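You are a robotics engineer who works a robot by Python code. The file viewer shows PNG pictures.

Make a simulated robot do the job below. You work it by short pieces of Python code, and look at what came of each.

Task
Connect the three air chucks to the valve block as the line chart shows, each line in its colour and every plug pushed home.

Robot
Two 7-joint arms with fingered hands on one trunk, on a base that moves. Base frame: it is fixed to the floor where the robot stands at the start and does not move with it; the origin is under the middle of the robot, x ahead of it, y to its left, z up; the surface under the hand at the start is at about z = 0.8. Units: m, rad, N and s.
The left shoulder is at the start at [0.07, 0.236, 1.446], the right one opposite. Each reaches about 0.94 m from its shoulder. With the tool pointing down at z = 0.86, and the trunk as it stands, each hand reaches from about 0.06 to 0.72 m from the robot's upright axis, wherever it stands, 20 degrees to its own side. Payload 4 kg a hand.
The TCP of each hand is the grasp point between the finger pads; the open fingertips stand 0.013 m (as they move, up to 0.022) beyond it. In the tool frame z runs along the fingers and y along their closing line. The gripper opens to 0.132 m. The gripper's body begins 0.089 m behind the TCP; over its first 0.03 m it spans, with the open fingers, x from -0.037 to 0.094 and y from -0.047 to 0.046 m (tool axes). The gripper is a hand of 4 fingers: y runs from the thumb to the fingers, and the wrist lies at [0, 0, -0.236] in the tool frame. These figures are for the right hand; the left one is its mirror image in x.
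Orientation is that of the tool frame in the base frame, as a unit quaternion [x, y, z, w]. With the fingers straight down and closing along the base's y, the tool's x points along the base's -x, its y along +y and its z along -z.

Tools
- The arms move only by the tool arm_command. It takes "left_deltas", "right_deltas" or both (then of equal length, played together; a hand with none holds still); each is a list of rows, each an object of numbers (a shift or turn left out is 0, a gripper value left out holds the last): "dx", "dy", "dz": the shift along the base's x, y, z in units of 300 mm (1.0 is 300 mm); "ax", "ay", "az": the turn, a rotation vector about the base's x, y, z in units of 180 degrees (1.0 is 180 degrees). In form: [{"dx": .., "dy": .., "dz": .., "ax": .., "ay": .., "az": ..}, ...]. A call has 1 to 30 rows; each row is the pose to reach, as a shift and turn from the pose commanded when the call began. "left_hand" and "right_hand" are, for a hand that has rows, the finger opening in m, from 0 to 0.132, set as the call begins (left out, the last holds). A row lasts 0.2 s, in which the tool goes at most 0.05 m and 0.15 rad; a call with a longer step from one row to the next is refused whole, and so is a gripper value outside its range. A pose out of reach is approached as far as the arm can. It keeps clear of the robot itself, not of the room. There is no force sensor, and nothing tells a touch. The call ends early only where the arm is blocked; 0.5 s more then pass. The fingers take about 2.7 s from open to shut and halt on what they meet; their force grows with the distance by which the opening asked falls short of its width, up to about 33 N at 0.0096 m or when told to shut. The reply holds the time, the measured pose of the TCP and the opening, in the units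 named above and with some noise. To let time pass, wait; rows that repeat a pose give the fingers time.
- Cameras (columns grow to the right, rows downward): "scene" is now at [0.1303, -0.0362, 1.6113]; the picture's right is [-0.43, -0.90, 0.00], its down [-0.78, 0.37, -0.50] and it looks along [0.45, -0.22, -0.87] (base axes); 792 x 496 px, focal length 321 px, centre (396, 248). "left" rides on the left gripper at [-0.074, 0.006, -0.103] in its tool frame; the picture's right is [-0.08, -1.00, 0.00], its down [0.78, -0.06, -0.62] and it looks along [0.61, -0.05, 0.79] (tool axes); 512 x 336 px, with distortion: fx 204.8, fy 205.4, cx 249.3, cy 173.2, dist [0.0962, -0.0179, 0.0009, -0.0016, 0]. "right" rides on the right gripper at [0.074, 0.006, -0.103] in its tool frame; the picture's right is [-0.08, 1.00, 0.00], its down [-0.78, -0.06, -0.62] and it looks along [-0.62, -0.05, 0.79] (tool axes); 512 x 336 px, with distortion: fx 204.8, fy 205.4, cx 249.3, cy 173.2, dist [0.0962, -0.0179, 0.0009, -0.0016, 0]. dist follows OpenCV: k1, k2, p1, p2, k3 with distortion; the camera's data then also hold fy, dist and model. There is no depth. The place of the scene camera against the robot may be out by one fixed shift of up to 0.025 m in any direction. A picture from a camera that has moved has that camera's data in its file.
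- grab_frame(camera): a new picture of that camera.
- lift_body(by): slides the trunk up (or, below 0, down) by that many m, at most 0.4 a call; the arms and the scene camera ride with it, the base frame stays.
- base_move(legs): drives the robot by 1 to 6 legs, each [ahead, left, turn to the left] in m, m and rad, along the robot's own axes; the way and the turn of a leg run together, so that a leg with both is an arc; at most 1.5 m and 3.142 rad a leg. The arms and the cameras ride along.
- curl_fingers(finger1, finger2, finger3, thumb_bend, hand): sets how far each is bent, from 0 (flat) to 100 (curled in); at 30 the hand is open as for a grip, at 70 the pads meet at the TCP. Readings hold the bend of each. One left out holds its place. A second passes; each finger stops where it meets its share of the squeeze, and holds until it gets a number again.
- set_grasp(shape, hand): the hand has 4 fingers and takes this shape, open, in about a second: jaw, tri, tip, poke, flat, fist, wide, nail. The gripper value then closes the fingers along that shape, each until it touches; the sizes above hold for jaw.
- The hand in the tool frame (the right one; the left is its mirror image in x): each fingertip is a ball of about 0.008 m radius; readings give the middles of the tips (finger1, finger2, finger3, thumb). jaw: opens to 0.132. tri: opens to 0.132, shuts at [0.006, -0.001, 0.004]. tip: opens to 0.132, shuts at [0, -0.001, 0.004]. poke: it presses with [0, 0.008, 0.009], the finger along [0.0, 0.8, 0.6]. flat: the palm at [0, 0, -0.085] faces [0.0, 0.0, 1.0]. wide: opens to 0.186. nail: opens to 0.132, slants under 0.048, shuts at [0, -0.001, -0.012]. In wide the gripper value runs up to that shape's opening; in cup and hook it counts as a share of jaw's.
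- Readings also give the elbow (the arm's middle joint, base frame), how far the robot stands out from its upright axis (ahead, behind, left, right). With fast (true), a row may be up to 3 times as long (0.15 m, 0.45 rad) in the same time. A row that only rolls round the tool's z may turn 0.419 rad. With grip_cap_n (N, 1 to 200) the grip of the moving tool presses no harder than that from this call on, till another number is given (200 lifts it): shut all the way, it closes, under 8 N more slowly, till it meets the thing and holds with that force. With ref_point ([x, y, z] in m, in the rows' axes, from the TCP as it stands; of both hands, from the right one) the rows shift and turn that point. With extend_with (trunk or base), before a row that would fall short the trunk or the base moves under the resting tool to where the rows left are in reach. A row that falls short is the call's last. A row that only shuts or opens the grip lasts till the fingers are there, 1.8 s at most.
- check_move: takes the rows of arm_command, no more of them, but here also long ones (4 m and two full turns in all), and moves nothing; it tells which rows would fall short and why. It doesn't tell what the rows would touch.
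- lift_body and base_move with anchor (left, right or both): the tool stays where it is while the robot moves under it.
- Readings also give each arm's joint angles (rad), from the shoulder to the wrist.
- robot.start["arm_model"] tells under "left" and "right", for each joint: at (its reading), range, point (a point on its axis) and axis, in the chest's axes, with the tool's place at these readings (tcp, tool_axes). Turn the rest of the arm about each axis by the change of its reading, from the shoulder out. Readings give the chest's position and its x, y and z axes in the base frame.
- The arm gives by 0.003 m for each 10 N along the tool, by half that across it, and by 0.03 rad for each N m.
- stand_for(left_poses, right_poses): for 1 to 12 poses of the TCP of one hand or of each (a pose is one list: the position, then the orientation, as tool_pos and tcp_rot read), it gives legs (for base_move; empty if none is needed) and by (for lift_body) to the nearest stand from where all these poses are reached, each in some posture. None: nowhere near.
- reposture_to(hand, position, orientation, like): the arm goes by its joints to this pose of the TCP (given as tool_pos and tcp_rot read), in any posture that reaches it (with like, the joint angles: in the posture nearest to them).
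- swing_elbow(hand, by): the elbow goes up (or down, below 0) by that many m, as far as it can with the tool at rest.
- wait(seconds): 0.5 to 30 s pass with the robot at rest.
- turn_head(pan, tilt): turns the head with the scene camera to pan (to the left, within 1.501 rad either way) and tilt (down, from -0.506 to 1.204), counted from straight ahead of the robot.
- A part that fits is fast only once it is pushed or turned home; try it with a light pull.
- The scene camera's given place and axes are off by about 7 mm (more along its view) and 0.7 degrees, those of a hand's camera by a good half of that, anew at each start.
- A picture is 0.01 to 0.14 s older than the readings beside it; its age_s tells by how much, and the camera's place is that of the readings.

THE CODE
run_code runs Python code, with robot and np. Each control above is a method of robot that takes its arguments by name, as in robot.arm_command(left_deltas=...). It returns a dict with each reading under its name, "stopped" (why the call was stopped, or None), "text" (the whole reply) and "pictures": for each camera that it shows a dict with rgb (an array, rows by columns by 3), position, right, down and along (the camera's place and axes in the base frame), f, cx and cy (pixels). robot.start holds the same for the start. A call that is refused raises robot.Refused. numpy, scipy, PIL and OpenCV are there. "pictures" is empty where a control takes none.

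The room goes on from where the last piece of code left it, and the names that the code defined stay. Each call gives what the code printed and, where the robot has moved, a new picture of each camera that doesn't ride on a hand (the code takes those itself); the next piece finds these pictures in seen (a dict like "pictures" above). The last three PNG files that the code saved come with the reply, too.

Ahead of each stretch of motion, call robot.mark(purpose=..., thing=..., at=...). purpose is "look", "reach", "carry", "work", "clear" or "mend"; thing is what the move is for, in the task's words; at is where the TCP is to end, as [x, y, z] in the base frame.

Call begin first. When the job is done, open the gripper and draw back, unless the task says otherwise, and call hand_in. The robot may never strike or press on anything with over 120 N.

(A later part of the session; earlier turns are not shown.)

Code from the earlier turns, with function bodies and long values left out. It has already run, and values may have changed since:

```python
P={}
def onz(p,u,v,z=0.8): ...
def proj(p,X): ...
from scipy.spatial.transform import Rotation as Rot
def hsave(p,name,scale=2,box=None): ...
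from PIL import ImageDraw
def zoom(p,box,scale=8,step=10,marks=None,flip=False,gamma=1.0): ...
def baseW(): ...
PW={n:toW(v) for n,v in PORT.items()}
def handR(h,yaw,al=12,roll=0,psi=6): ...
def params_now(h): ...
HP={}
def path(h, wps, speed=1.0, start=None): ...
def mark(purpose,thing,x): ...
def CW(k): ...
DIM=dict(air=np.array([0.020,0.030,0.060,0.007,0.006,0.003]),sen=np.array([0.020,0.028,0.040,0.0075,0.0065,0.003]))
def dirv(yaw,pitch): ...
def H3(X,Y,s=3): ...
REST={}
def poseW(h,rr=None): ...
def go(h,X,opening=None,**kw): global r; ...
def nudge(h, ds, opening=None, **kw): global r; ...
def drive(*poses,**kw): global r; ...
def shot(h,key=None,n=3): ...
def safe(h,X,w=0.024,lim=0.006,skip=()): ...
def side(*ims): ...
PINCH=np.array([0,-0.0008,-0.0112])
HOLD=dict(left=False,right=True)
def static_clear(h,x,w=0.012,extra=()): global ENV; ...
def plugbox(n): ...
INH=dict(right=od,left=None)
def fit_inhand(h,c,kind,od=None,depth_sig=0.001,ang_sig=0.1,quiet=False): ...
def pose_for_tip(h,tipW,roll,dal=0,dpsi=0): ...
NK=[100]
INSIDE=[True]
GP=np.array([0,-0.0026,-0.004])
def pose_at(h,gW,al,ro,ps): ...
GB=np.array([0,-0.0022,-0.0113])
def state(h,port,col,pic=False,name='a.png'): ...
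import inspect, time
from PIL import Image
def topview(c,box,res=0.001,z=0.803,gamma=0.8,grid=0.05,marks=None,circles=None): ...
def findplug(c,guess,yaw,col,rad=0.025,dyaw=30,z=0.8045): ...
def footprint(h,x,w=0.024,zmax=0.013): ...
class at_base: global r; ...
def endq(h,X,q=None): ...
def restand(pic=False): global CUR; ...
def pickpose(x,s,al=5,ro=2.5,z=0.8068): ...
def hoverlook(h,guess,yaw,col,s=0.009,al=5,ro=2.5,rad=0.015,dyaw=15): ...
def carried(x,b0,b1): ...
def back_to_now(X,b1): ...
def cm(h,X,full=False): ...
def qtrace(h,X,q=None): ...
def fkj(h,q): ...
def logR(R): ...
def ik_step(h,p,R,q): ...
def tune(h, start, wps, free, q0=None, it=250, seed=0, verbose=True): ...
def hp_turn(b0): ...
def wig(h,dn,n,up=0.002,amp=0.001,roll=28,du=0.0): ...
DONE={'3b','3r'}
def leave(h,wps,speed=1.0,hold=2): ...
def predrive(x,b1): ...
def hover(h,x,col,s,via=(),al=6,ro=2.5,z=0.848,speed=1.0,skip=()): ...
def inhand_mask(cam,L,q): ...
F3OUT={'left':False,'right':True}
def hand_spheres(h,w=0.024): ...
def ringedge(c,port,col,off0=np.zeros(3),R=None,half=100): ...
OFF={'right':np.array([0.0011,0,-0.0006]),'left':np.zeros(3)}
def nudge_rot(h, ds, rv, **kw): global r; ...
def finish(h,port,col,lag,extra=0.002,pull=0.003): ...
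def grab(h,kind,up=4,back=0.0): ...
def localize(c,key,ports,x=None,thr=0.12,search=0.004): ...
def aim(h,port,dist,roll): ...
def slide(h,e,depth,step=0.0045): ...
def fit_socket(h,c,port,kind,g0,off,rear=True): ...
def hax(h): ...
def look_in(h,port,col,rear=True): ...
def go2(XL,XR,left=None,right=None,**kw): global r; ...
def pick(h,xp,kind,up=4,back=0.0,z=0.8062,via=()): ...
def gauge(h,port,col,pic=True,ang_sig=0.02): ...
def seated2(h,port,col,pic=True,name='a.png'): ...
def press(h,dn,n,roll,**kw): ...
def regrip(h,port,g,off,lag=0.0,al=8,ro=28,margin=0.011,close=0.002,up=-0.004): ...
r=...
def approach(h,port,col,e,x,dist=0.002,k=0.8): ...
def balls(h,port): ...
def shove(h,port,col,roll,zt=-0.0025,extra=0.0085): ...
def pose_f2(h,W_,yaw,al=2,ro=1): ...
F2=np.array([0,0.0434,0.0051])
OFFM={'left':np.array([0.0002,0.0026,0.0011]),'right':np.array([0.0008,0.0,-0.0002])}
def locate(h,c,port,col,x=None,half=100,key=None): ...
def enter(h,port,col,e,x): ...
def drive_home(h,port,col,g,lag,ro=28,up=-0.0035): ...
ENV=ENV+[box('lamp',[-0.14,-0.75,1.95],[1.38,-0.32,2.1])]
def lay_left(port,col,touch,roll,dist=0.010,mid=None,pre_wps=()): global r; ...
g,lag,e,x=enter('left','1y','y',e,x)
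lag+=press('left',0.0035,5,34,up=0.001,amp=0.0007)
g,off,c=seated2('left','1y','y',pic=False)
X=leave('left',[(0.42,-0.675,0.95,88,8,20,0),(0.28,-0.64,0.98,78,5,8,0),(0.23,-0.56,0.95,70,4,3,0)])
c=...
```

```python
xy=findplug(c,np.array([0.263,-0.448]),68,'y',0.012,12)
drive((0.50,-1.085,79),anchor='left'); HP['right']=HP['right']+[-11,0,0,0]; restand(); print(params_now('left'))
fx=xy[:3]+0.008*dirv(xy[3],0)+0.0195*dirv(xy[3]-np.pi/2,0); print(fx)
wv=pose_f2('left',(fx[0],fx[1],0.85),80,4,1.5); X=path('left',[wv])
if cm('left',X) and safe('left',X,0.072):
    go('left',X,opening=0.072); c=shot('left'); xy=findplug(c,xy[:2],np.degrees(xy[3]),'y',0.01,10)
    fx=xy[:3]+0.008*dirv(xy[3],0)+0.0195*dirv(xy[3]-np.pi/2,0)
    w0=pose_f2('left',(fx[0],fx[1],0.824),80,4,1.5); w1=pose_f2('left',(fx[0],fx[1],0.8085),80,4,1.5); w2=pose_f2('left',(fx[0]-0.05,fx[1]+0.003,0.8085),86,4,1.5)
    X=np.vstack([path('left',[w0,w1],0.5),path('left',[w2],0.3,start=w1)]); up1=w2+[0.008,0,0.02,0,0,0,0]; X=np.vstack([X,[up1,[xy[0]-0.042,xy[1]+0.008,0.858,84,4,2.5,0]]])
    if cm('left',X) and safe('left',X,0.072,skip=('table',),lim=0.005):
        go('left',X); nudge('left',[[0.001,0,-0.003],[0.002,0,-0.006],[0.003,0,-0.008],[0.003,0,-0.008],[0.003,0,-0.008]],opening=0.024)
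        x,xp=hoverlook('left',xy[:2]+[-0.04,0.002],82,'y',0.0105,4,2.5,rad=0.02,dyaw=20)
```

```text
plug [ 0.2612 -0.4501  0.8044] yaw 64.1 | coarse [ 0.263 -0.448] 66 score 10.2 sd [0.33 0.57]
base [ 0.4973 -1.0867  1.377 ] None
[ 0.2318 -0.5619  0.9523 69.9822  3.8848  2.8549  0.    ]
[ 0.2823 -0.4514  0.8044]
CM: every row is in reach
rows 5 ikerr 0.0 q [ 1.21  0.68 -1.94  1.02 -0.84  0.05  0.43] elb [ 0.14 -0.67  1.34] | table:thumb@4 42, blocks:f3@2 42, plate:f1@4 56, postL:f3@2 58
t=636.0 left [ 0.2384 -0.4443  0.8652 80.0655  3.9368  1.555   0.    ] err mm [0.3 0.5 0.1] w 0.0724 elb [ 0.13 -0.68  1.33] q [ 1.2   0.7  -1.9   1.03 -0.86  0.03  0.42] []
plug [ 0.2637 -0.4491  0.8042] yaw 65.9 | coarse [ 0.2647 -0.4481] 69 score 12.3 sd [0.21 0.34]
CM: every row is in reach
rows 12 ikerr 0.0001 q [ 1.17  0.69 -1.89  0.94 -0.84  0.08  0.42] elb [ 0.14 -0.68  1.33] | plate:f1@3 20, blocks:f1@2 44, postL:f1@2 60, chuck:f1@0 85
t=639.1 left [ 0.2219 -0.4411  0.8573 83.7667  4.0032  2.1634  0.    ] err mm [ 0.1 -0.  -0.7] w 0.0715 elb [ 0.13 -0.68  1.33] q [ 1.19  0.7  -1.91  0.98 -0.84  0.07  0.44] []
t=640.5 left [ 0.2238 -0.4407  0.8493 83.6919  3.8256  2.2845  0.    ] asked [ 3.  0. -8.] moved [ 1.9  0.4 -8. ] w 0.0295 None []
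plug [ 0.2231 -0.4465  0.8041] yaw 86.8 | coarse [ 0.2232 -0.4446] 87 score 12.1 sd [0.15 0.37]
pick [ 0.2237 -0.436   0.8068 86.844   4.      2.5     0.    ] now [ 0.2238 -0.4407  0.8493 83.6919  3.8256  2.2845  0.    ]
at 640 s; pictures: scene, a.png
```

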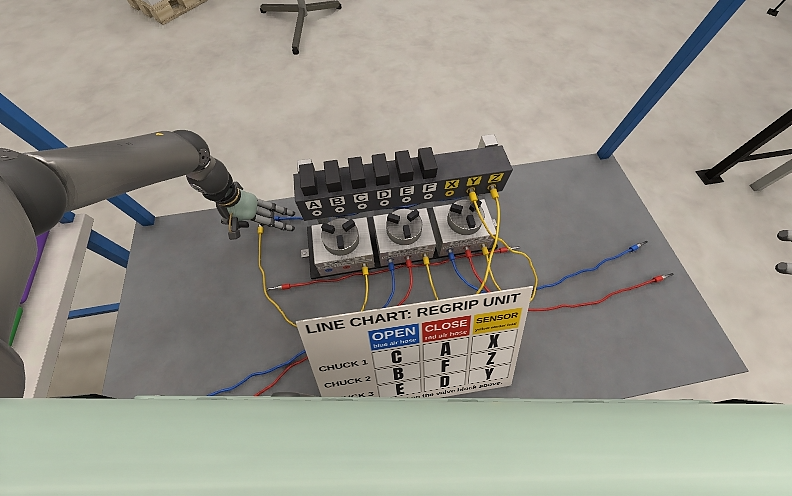

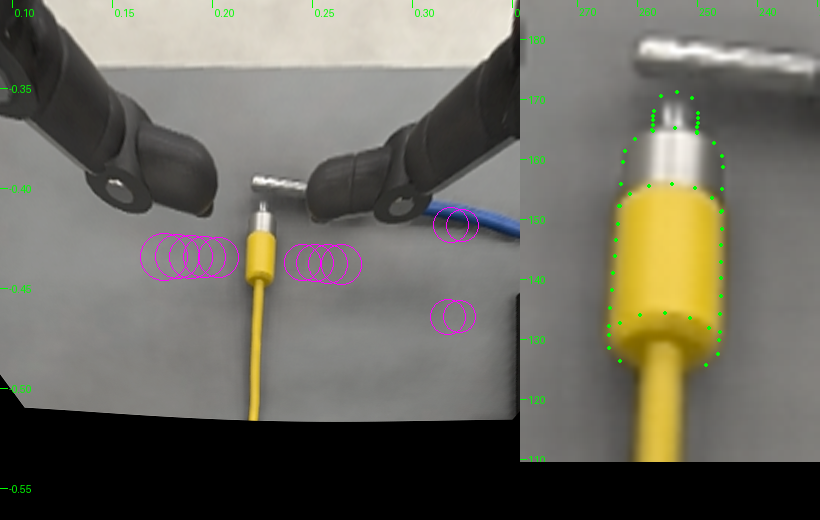

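```python
def to_upper(h,port,col,wps,roll,dist=0.010,speed=0.7,skip=()):
    global r,ENV
    s=1 if h=='right' else -1; pre=pose_for_tip(h,PW[port]+[0,-dist-0.002,0.0],roll)
    X=path(h,list(wps)+[tuple(pre+[s*0.012,-0.010,0.012,0,0,-1,0]),tuple(pre)],speed=speed); E0=ENV; ENV=E0+[plugbox(n) for n in DONE]; ok=cm(h,X) and safe(h,X,0.008,lim=0.005,skip=skip); ENV=E0
    if not ok: return None,None,None,None
    go(h,X,opening=0.0,grip_cap_n=15)
    if col=='y': r=robot.curl_fingers(finger3=0,hand=h); REST.clear(); F3OUT[h]=True; print(r[h+'_fingertips'])
    OFF[h]=OFFM[h].copy(); return gauge(h,port,col)
xp[3]=83; xp[4]=6
if pick('left',xp,'sen',back=0.012) and 0.004<abs(INH['left'][0][0])<0.010:
    Image.open('a.png').save('b.png'); mark('carry','yellow sensor lead',PW['X']+[0,-0.045,0])
    e,off,x,c=to_upper('left','X','y',[(0.22,-0.52,0.92,85,4,6,0),(0.30,-0.62,1.01,86,2,15,0),(0.50,-0.635,1.05,88,0,28,0),(0.64,-0.625,1.052,90,0,36,0)],40)
```

```text
CM: every row is in reach
rows 3 ikerr 0.0 q [ 1.07  0.58 -1.93  0.74 -0.71  0.14  0.39] elb [ 0.17 -0.68  1.29] | plate:f1@2 31, blocks:f1@0 62, postL:f1@0 75, chuck:f1@0 109
t=641.6 left [ 0.2232 -0.4365  0.8079 83.2592  6.2077  2.6547  0.    ] err mm [-0.5 -0.5  1.7] w 0.0247 elb [ 0.16 -0.68  1.29] q [ 1.08  0.6  -1.91  0.79 -0.72  0.11  0.39] []
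t=643.5 left [ 0.2255 -0.4368  0.808  83.2963  6.1427  3.0612  0.    ] asked [0 0 0] moved [ 2.3 -0.3  0.1] w 0.0092 None []
t=644.8 left [ 0.2219 -0.4493  0.8381 83.3407  6.2072  2.706   0.    ] asked [ -1.4 -11.9  32. ] moved [ -3.5 -12.5  30.1] w 0.0085 None []
in hand: s 0.006 at [ 0.     -0.0029 -0.0039] alpha 4.4 psi 3.5 | yaw,pitch [87.   1.6]
[[-0.0227, 0.0914, -0.0027], [0.0003, 0.0108, -0.0099], [0.0233, 0.0834, 0.0019], [0.0, -0.0157, -0.0124]] [12.0, 73.0, 21.0, 55.0]
CM: every row is in reach
rows 24 ikerr 0.0002 q [ 1.2   0.39 -1.62  1.64 -0.7  -0.17  1.23] elb [ 0.24 -0.65  1.33] | bar:plug@23 12, solenoids:box@23 12, plugY:f2@23 26, table:plug@0 40
t=650.1 left [ 0.7093 -0.6036  1.0404 89.6474  0.493  40.1048  0.    ] err mm [ 0.8  1.3 -0.2] w 0.0072 elb [ 0.24 -0.65  1.33] q [ 1.22  0.39 -1.64  1.65 -0.69 -0.18  1.24] []
[[-0.0237, 0.0778, 0.0025], [-0.0002, 0.0105, -0.0105], [0.0231, 0.0985, -0.01], [0.0002, -0.0147, -0.0128]]
in hand: s 0.0057 at [ 0.     -0.0026 -0.0036] alpha 1.5 psi 3.5 | yaw,pitch [91.7 -3. ]
rings ['F', 'X'] off [0.3 2.8 0.7] sd [0.1 0.4 0.3] res 0.2
l190 tip-port mm [ 0.2 -7.5 -1.4]
at 651 s; pictures: scene, b.png, a.png
```

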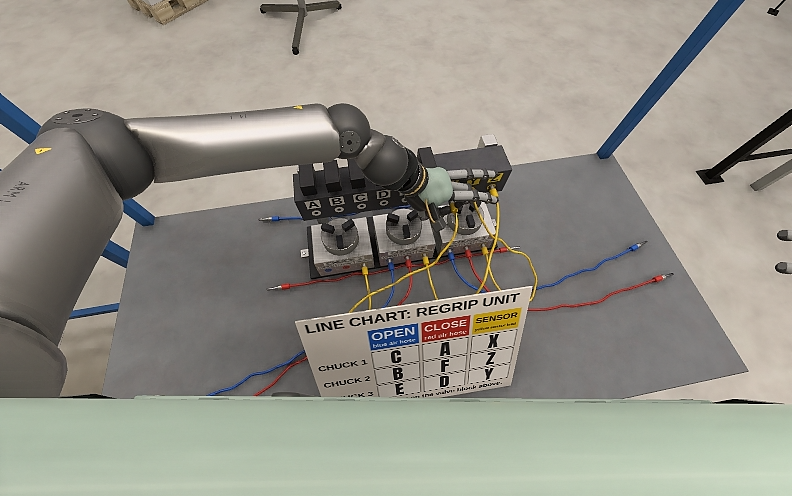

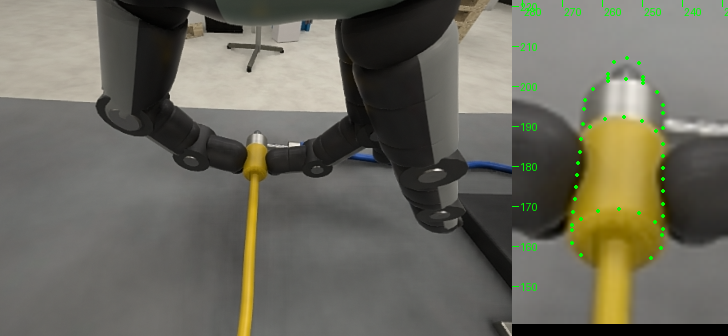

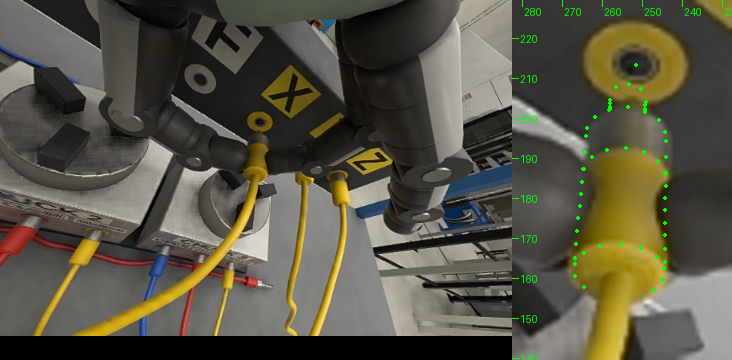

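```python
INSIDE[0]=True
for ro in(34,37,40):
    for al in(0,3,5):
        print(ro,al,static_clear('left',pose_at('left',PW['X']+[0,-0.0255,0],al,ro,2),0.008))
INSIDE[0]=False
```

```text
34 0 bar:palm -0, solenoids:palm 0, postR:f3 53, jaw:thumb 89, jaw:thumb 93
34 3 bar:f3 2, solenoids:palm 6, postR:f3 53, jaw:thumb 90, jaw:thumb 93
34 5 bar:f3 3, solenoids:palm 9, postR:f3 54, jaw:thumb 90, jaw:thumb 93
37 0 bar:palm -3, solenoids:palm -1, postR:f3 54, jaw:thumb 88, jaw:thumb 89
37 3 bar:palm 1, solenoids:palm 5, postR:f3 54, jaw:thumb 88, jaw:thumb 89
37 5 bar:palm 5, solenoids:palm 8, postR:f3 54, jaw:thumb 88, jaw:thumb 89
40 0 bar:palm -6, solenoids:palm -1, postR:f3 55, jaw:thumb 86, jaw:thumb 86
40 3 bar:palm -1, solenoids:palm 4, postR:f3 55, jaw:thumb 86, jaw:thumb 86
40 5 bar:palm 3, solenoids:palm 8, postR:f3 56, jaw:thumb 86, jaw:thumb 86
at 651 s; pictures: none, as the robot has not moved
```

```python
def approach(h,port,col,e,x,dist=0.002,k=0.8,att=None):
    d=dirv(*x[3:5]); rv=np.cross(d,[0,1,0])*k
    if att is not None: rv=logR(handR(h,90,*att)@poseW(h)[1].T)
    Lp=x[7]-abs(INH[h][0][0]); sh=np.array([-e[0],-dist-e[1],-e[2]])-(Rot.from_rotvec(rv).apply(d)-d)*Lp
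    nudge_rot(h,[sh*0.4,sh*0.8,sh],rv); return gauge(h,port,col)
def enter(h,port,col,e,x,att=None,depth=None):
    e,off,x,c=approach(h,port,col,e,x,att=att)
    if not(np.hypot(e[0],e[2])<0.0019 and -0.005<e[1]<0.0005): print('OFF LINE'); return None,None,e,x
    s0=abs(INH[h][0][0]); e2=e*[0.8,1,0.8]; lag=slide(h,e2,depth or(0.0085 if col=='y' else 0.015),0.003 if col=='y' else 0.004); g,off,c=seated2(h,port,col,name='b.png'); print('lag',round(lag*1000,1),'s0',round(s0*1000,1)); return g,lag,e,x
mark('work','yellow sensor lead',PW['X']+[0,-0.026,0]); g,lag,e,x=enter('left','X','y',e,x,att=(3.5,35,3))
```

```text
t=652.7 [ 0.7109 -0.5992  1.0398 86.5383  5.4308 34.7666  0.    ] asked [-0.3  5.5 -1.2] moved [ 0.8  4.7 -0.8] None
in hand: s 0.0058 at [ 0.     -0.0026 -0.0036] alpha 2.1 psi 1.7 | yaw,pitch [89.8  1.8]
rings ['F', 'X'] off [-0.3  2.7  0.9] sd [0.1 0.4 0.3] res 0.0
l191 tip-port mm [ 1.5 -3.   0.8]
t=654.1 left [ 0.7093 -0.5889  1.0377 86.5375  5.3704 34.8298  0.    ] asked [-1.2 11.5 -0.6] moved [-1.5 10.4 -2.1] w 0.0827 None []
no rings
l192 X gap mm 5.4 q 0.48 | G [ -0.4 -25.8  -2.1] balls [ -4.2 -26.2   4.1]
lag 1.1 s0 5.8
at 655 s; pictures: scene, a.png, b.png
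```

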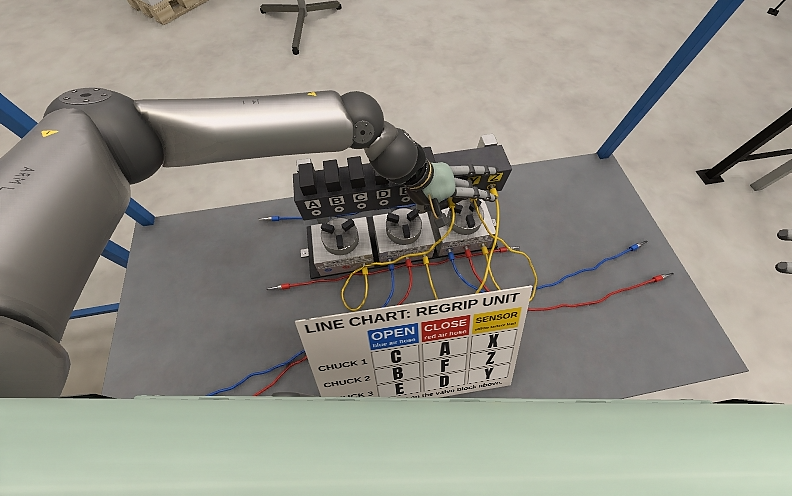

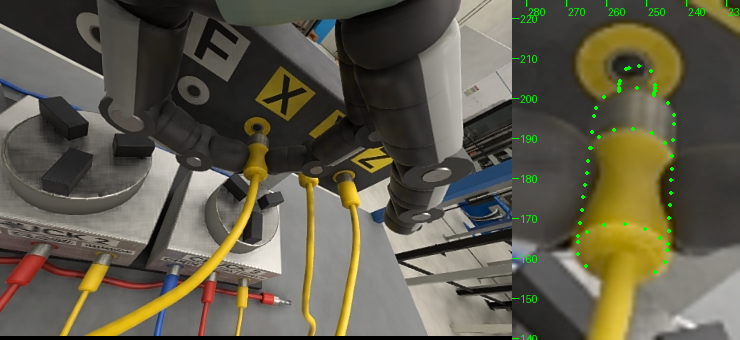

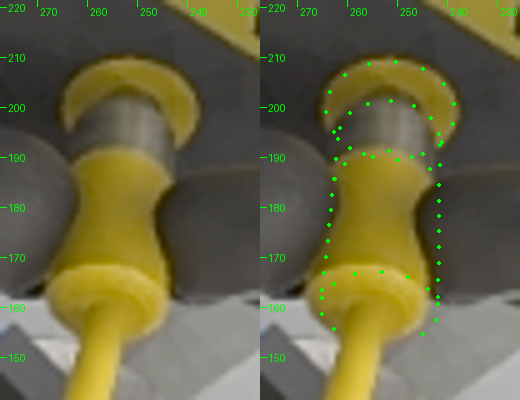

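```python
src=inspect.getsource(locate).replace("if port not in obs and port in LOW:","if port not in obs:").replace("ringedge(c,port,col,o0,R=RR[col],half=half)","ringedge(c,port,col if(port in LOW or col=='y') else 'w',o0,R=RR[col] if port in LOW else 0.0098,half=half)")
exec(src)
print(ringedge(CW('l191'),'X','y',OFF['left'],half=100),ringedge(CW('l191'),'F','w',OFF['left'],half=170))
lag+=press('left',0.003,4,35,up=0.001,amp=0.0007); g,off,c=seated2('left','X','y',pic=False); print(lag)
if g<0.0055: print(drive_home('left','X','y',min(g,0.0042),lag,ro=30,up=-0.005))
```

```text
(array([-0.0003,  0.0027,  0.0009]), np.float64(0.010563756084518027), 0.06628938253215971) (array([-0.0003,  0.0027,  0.0009]), np.float64(0.00952817314439232), 0.07207630061798444)
t=656.0 left [ 0.7085 -0.5896  1.0377 86.3964  5.2892 34.8176  0.    ] asked [0. 3. 1.] moved [-0.8 -0.7 -0. ] w 0.0827 None []
rings ['X'] off [1.  2.9 1.5] sd [0.5 1.  0.7] res 0.1
l193 X gap mm 6.4 q 0.49 | G [  0.1 -26.2  -1.5] balls [ -3.8 -26.6   4.7]
0.004780057324332693
at 656 s; pictures: scene
```

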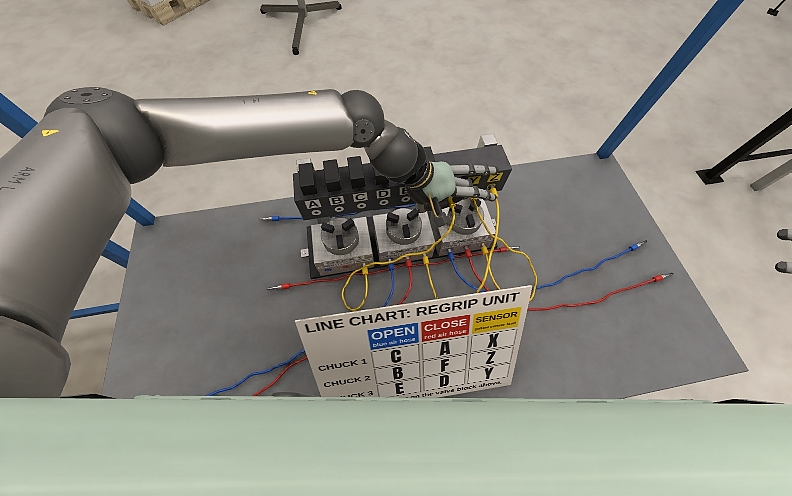

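```python
src=src.replace("else 0.0098","else (0.01056 if col=='y' else 0.00953)"); exec(src)
g,off,c=seated2('left','X','y'); xs_=fit_socket('left',c,'X','sen',g,off)
x,od=fit_inhand('left',c,'sen',od=INH['left'],ang_sig=0.05,depth_sig=0.0005); print('tip-port',np.round((x[:3]+x[7]*dirv(*x[3:5])+off-PW['X'])*1000,1),r['left_fingertips'])
a=params_now('left'); a[:3]+=off; print(static_clear('left',a,0.008))
```

```text
rings ['X'] off [0.7 3.3 2. ] sd [0.5 1.  0.8] res 0.1
l194 X gap mm 5.4 q 0.48 | G [ -0.1 -25.8  -0.9] balls [ -4.  -26.2   5.3]
gap 6.3 yaw,pitch [87.4 -3.1] +- [0.6 0.7] rear [ -1.9 -35.2   1.9]
gap 6.2 yaw,pitch [87.4 -3. ] +- [0.6 0.7] rear [ -1.9 -35.2   1.9]
gap 4.2 yaw,pitch [90.6  2.7] +- [0.8 1.2] rear [  0.2 -33.1  -1.7]
in hand: s 0.0065 at [ 0.     -0.0024 -0.0038] alpha 4.5 psi 3.0 | yaw,pitch [89.3 -1.1]
tip-port [ 0.5  6.7 -1.6] [[-0.0237, 0.0778, 0.0025], [-0.0002, 0.0105, -0.0105], [0.0234, 0.1012, -0.0114], [0.0002, -0.0147, -0.0128]]
bar:palm 3, solenoids:palm 6, postR:f3 56, jaw:thumb 88, jaw:thumb 91
at 656 s; pictures: a.png
```

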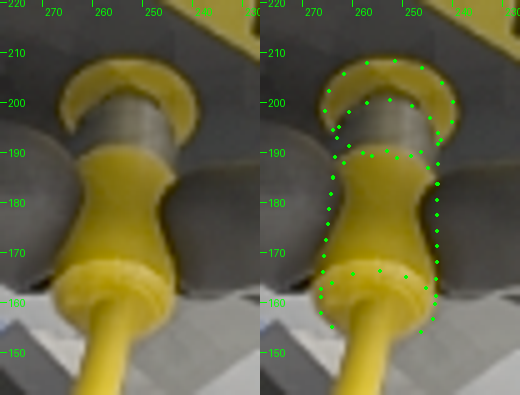

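```python
print(drive_home('left','X','y',0.0045,lag,ro=30,up=-0.005))
```

```text
t=656.9 left [ 0.7082 -0.5898  1.0382 86.6415  5.2801 34.7324  0.    ] asked [ 0.  -3.8  0. ] moved [-0.3 -0.3  0.5] w 0.0827 None []
t=659.6 left [ 0.7113 -0.6068  1.0278 90.0247  8.1048 30.1386  1.    ] err mm [0.2 1.4 1.5] w 0.02 elb [ 0.28 -0.64  1.34] q [ 1.27  0.28 -1.69  1.66 -0.82 -0.4   1.38] []
t=661.5 left [ 0.7137 -0.6072  1.0282 89.915   8.0845 30.1894  1.    ] asked [ 1.2 -0.   0.9] moved [ 2.4 -0.4  0.4] w 0.0002 None []
[[-0.0225, 0.0959, -0.006], [-0.0002, 0.0034, -0.0117], [0.0222, 0.0954, -0.0059], [-0.0002, -0.0072, -0.0144]]
rings ['F', 'X'] off [-1.4  2.9  1.2] sd [0.1 0.6 0.3] res 0.5
l195 X gap mm 6.6 q 0.31 | G [  2.3 -43.3 -11.4] balls [ -1.  -44.4  -5. ]
t=663.2 left [ 0.7139 -0.5919  1.0321 89.5748  8.2291 30.1023  1.    ] asked [ 1.  16.4  3.7] moved [ 0.2 15.3  3.9] w 0.0002 None []
rings ['X'] off [-0.2  2.8  1. ] sd [0.4 1.  0.7] res 0.0
l196 X gap mm 4.2 q 0.38 | G [  3.6 -28.1  -7.7] balls [  0.3 -29.2  -1.2]
lag 1.0 [[-0.0233, 0.0781, 0.0032], [-0.0002, 0.0034, -0.0117], [0.0226, 0.0785, 0.0034], [-0.0002, -0.0072, -0.0144]]
NOT HOME 0.0010178676428001087
False
at 663 s; pictures: scene, c.png, a.png, b.png
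```

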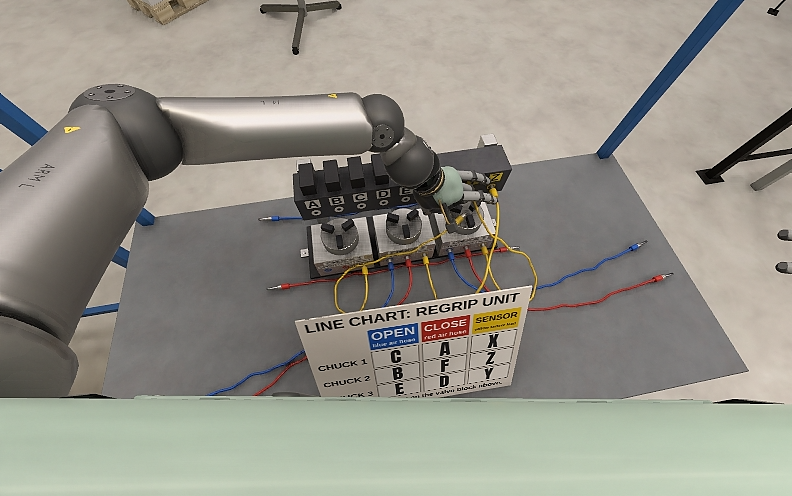

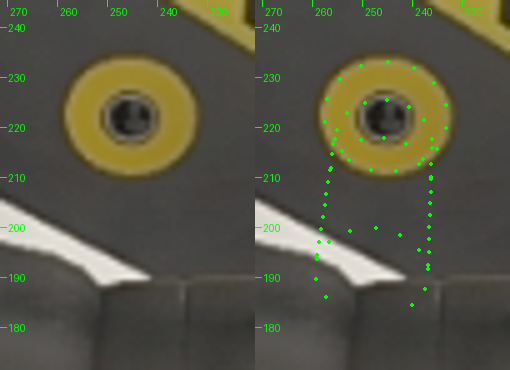

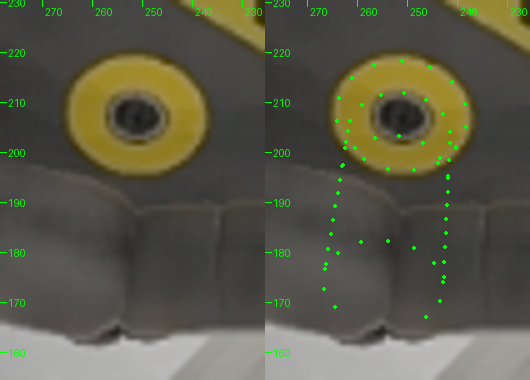

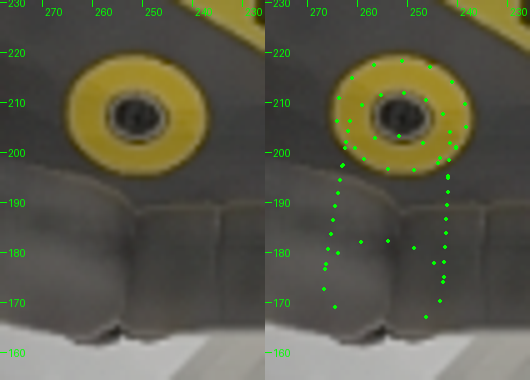

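```python
INSIDE[0]=False; HOLD['left']=False
c=shot('left','l_fall'); cs=shot('scene','s_fall'); hsave(c,'a.png',2); zoom(cs,(320,180,530,320),6,step=20).save('b.png')
import os
for n in('c.png',):
    if os.path.exists(n): os.remove(n)
```

```text
at 663 s; pictures: a.png, b.png
```

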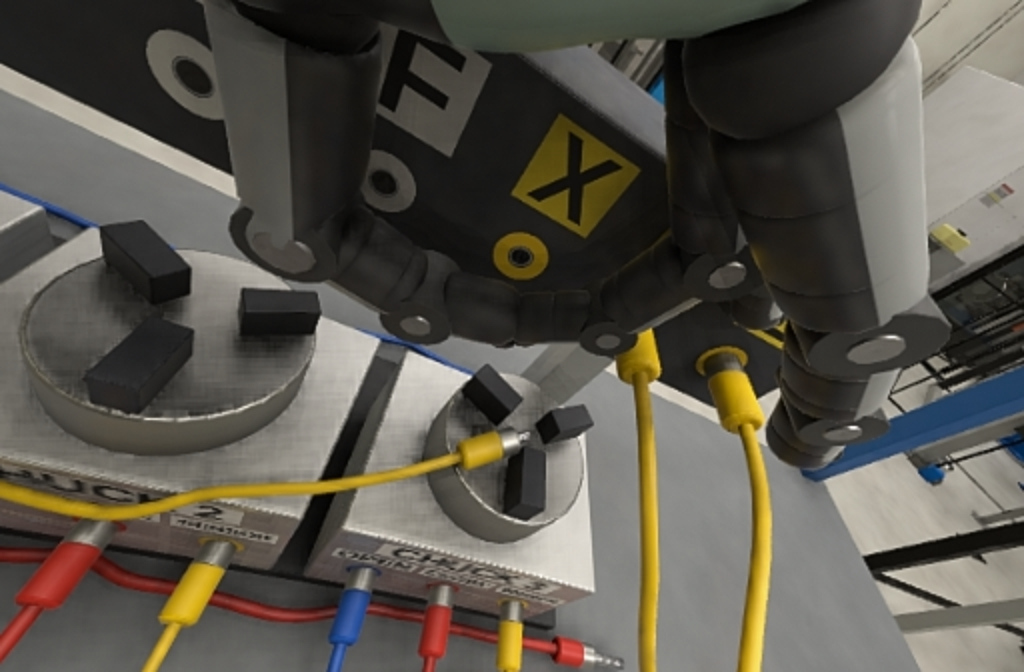

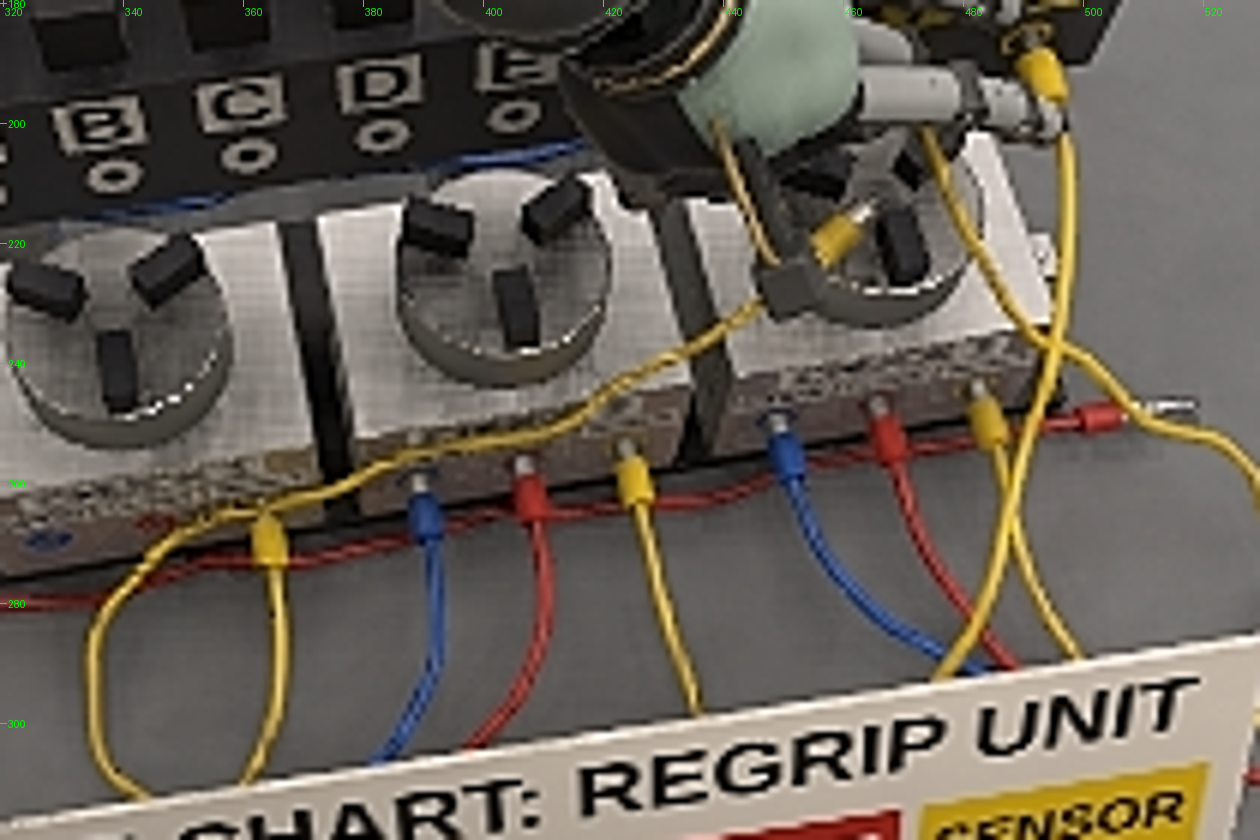

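```python
def curve3(cA,ptsA,cB,ptsB,zr=(0.8,1.06)):
    ptsB=np.array(ptsB,float); t=np.linspace(0,len(ptsB)-1,400); PB=np.stack([np.interp(t,np.arange(len(ptsB)),ptsB[:,j]) for j in(0,1)],1); out=[]
    for a in ptsA:
        zs=np.arange(*zr,0.0005); Xs=np.array([onz(cA,*a,z) for z in zs[[0,-1]]]); Xs=Xs[0]+(Xs[1]-Xs[0])*np.linspace(0,1,len(zs))[:,None]
        ok=((Xs-cB['position'])@cB['along'])>0.03; d=np.linalg.norm(proj(cB,Xs)[:,None]-PB[None],axis=2).min(1)+1e3*~ok; i=d.argmin(); out.append(np.r_[Xs[i],d[i]])
    return np.array(out)
sA=[(320+X_/6-0.5,180+Y_/6-0.5) for X_,Y_ in[(840,238),(755,311),(720,330),(680,353),(620,388),(560,428),(480,443)]]
hB=[H3(X_,Y_,2) for X_,Y_ in[(0,493),(60,505),(130,512),(175,502),(215,492),(270,491),(330,487),(400,474),(460,459),(482,451),(500,445)]]
c2=dict(c); c2['position']=c['position']+OFF['left']
C3=curve3(cs,sA,c2,hB); print(np.round(C3,4))
```

```text
[[ 0.778  -0.5352  0.8645  0.0108]
 [ 0.7402 -0.5478  0.8315  0.0571]
 [ 0.6934 -0.6102  0.9415  0.0211]
 [ 0.6782 -0.6117  0.93    0.0268]
 [ 0.6615 -0.5973  0.877   0.0756]
 [ 0.632  -0.6125  0.88    0.0182]
 [ 0.5967 -0.6177  0.8895  0.4987]]
at 663 s; pictures: none, as the robot has not moved
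```

```python
mark('mend','yellow sensor lead',np.array([0.66,-0.62,0.92]))
X=path('left',[(0.695,-0.635,1.04,88,6,20,0),(0.65,-0.68,1.03,80,4,4,0)])
if cm('left',X) and safe('left',X,lim=0.002):
    go('left',X,opening=0.024); c3=shot('left','l_fall2'); off3=locate('left',c3,'E','w'); c3['position']=c3['position']+off3; hsave(c3,'a.png',2)
```

```text
CM: every row is in reach
rows 6 ikerr 0.0 q [ 1.4   0.06 -1.74  1.66 -1.34 -0.26  1.61] elb [ 0.36 -0.64  1.38] | bar:f3@0 16, solenoids:palm@0 33, chart:cam@5 49, postR:f3@0 72
t=664.9 left [ 0.65   -0.6803  1.0309 80.4541  3.7274  4.0503  0.    ] err mm [-0.  -0.3  0.9] w 0.0237 elb [ 0.36 -0.63  1.42] q [ 1.5   0.05 -1.86  1.7  -1.22 -0.18  1.67] []
rings ['B', 'E', 'F', 'X'] off [ 0.1  4.1 -0.6] sd [0.1 0.1 0.1] res 1.8
at 665 s; pictures: scene, a.png
```

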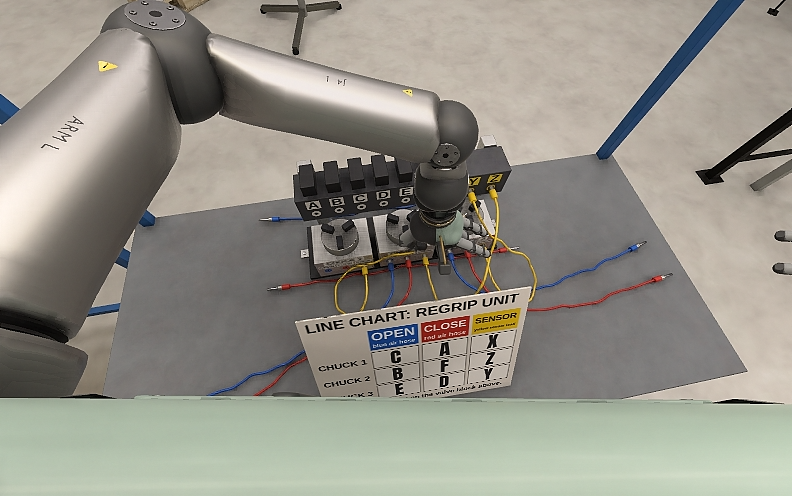

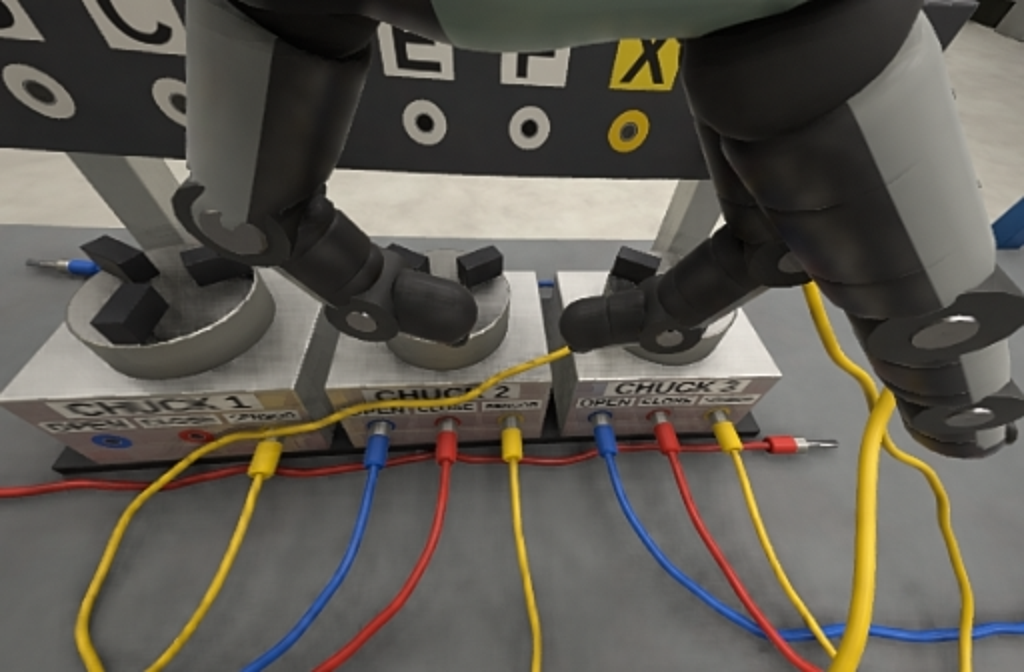

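```python
import inspect
print(np.round(params_now('left'),4), baseW(), r['chest'] if 'chest' in r else [k for k in r if 'chest' in k])
hC=[H3(X_,Y_,2) for X_,Y_ in [(570,350),(530,365),(500,377),(478,391),(450,401),(400,403),(360,408),(320,425),(270,433),(225,441),(180,468),(130,513)]]
print(np.round(hB,1))
cv3=curve3(c3,hC,c2,hB); print(np.round(cv3,4))
c4=shot('left','l_now')
im=Image.fromarray(c4['rgb']).rotate(180).resize((1024,672),Image.LANCZOS); im.save('a.png')
im=Image.fromarray(c2['rgb']).rotate(180).resize((1024,672),Image.LANCZOS); im.save('b.png')
print(c2['position'],c3['position'])
p=robot.grab_frame(camera='scene'); Image.fromarray(p['pictures']['scene']['rgb']).resize((1584,992),Image.LANCZOS).save('c.png')
```

```text
[ 0.65   -0.6803  1.0309 80.4541  3.7274  4.0503  0.    ] [ 0.5008 -1.0861  1.3771] ['chest position', 'chest axes']
[[511.5  89. ]
 [481.5  83. ]
 [446.5  79.5]
 [424.   84.5]
 [404.   89.5]
 [376.5  90. ]
 [346.5  92. ]
 [311.5  98.5]
 [281.5 106. ]
 [270.5 110. ]
 [261.5 113. ]]
[[ 0.6983 -0.5964  0.91    0.1995]
 [ 0.6714 -0.6052  0.9065  0.1661]
 [ 0.6524 -0.607   0.8965  0.0352]
 [ 0.638  -0.6129  0.89    0.166 ]
 [ 0.62   -0.6159  0.884   0.1568]
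 [ 0.6132 -0.6859  1.001   2.8801]
 [ 0.5977 -0.6803  0.9895  3.6409]
 [ 0.5795 -0.6764  0.972  15.0972]
 [ 0.553  -0.6676  0.9515 32.8836]
 [ 0.5239 -0.658   0.9285 47.0671]
 [ 0.483  -0.6497  0.886  51.8518]
 [ 0.4139 -0.6408  0.8055 50.8611]]
[ 0.677  -0.6775  1.108 ] [ 0.6381 -0.7572  1.1203]
at 665 s; pictures: a.png, b.png, c.png
```

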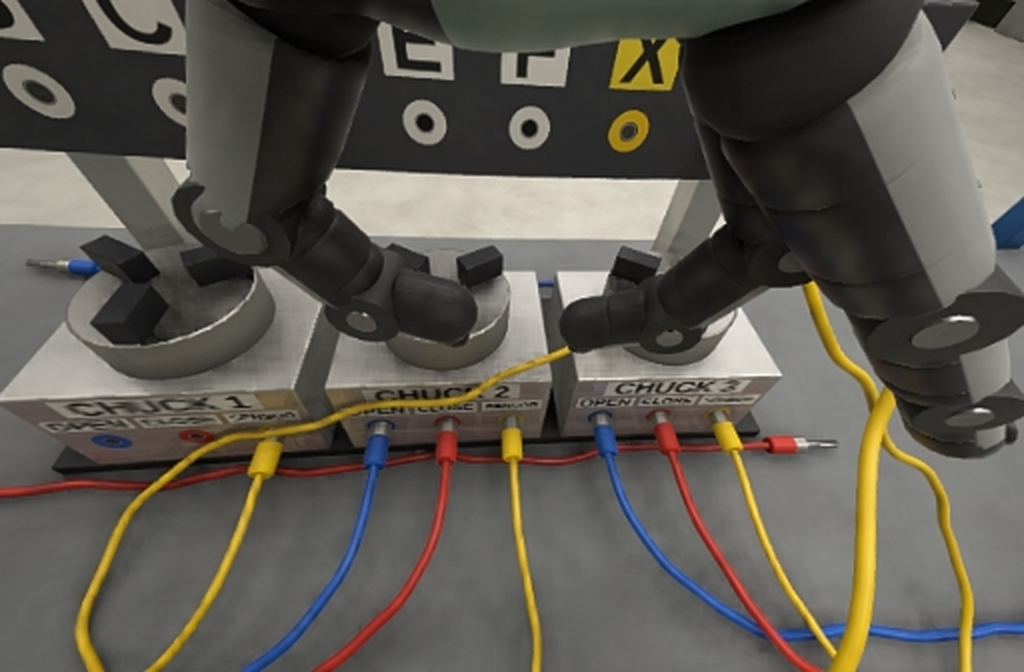

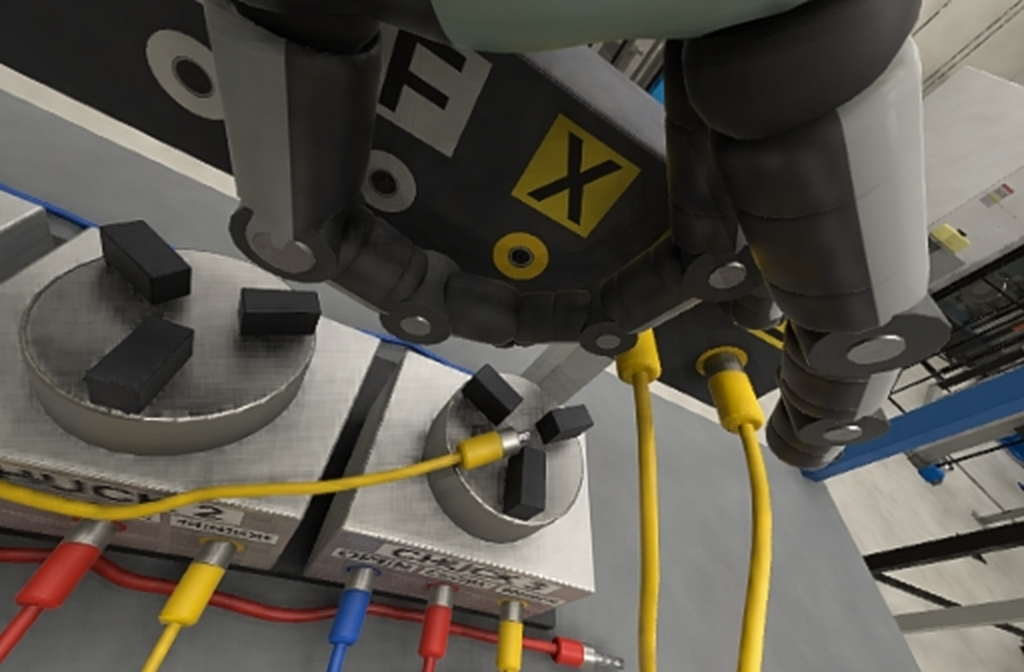

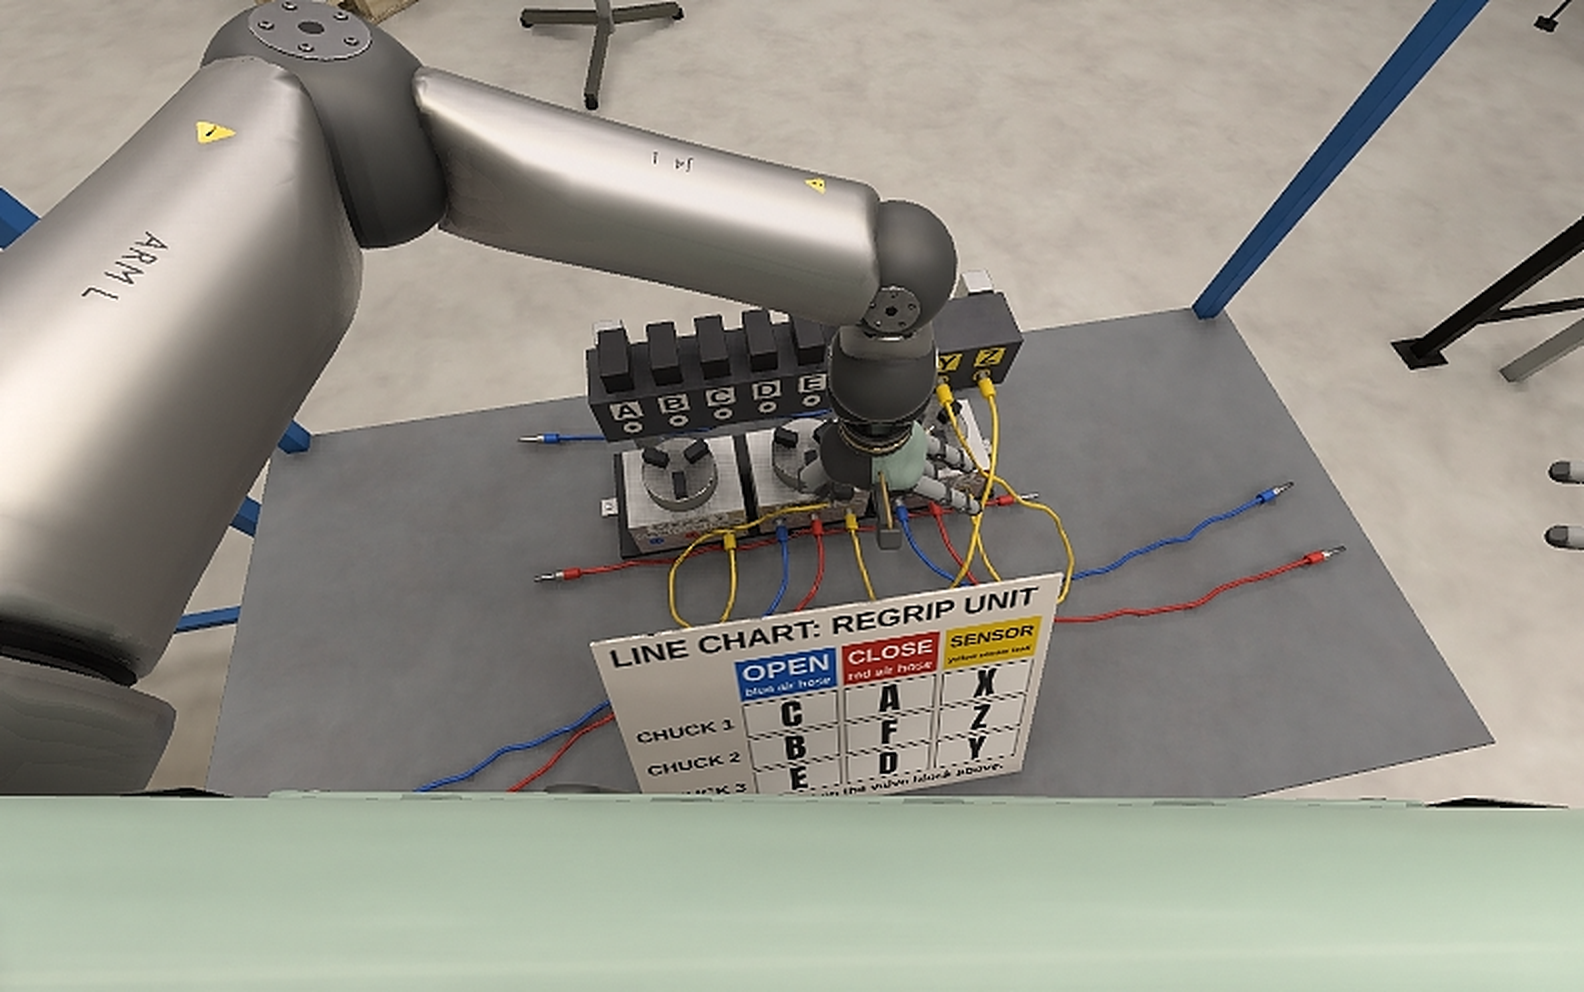

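```python
print(NK, list(P.keys())[-14:], DIM, GP, GB, PINCH, F2)
ks=[k for k in list(P.keys()) if k[0]=='l' and k[1:].isdigit()][-6:]
ims=[Image.fromarray(P[k]['rgb']).rotate(180).resize((768,504),Image.LANCZOS) for k in ks]
W_=Image.new('RGB',(1536,1512))
for i,im in enumerate(ims):
    ImageDraw.Draw(im).text((5,5),ks[i],fill=(0,255,0)); W_.paste(im,((i%2)*768,(i//2)*504))
W_.save('a.png')
```

```text
[196] ['l187', 'l188', 'l189', 'l190', 'l191', 'l192', 'l193', 'l194', 'l195', 'l196', 'l_fall', 's_fall', 'l_fall2', 'l_now'] {'air': array([0.0195, 0.029 , 0.0593, 0.0069, 0.0069, 0.0032]), 'sen': array([0.0195, 0.029 , 0.039 , 0.0069, 0.0069, 0.0032])} [ 0.     -0.0026 -0.004 ] [ 0.     -0.0022 -0.0113] [ 0.     -0.0008 -0.0112] [0.     0.0434 0.0051]
at 665 s; pictures: a.png
```

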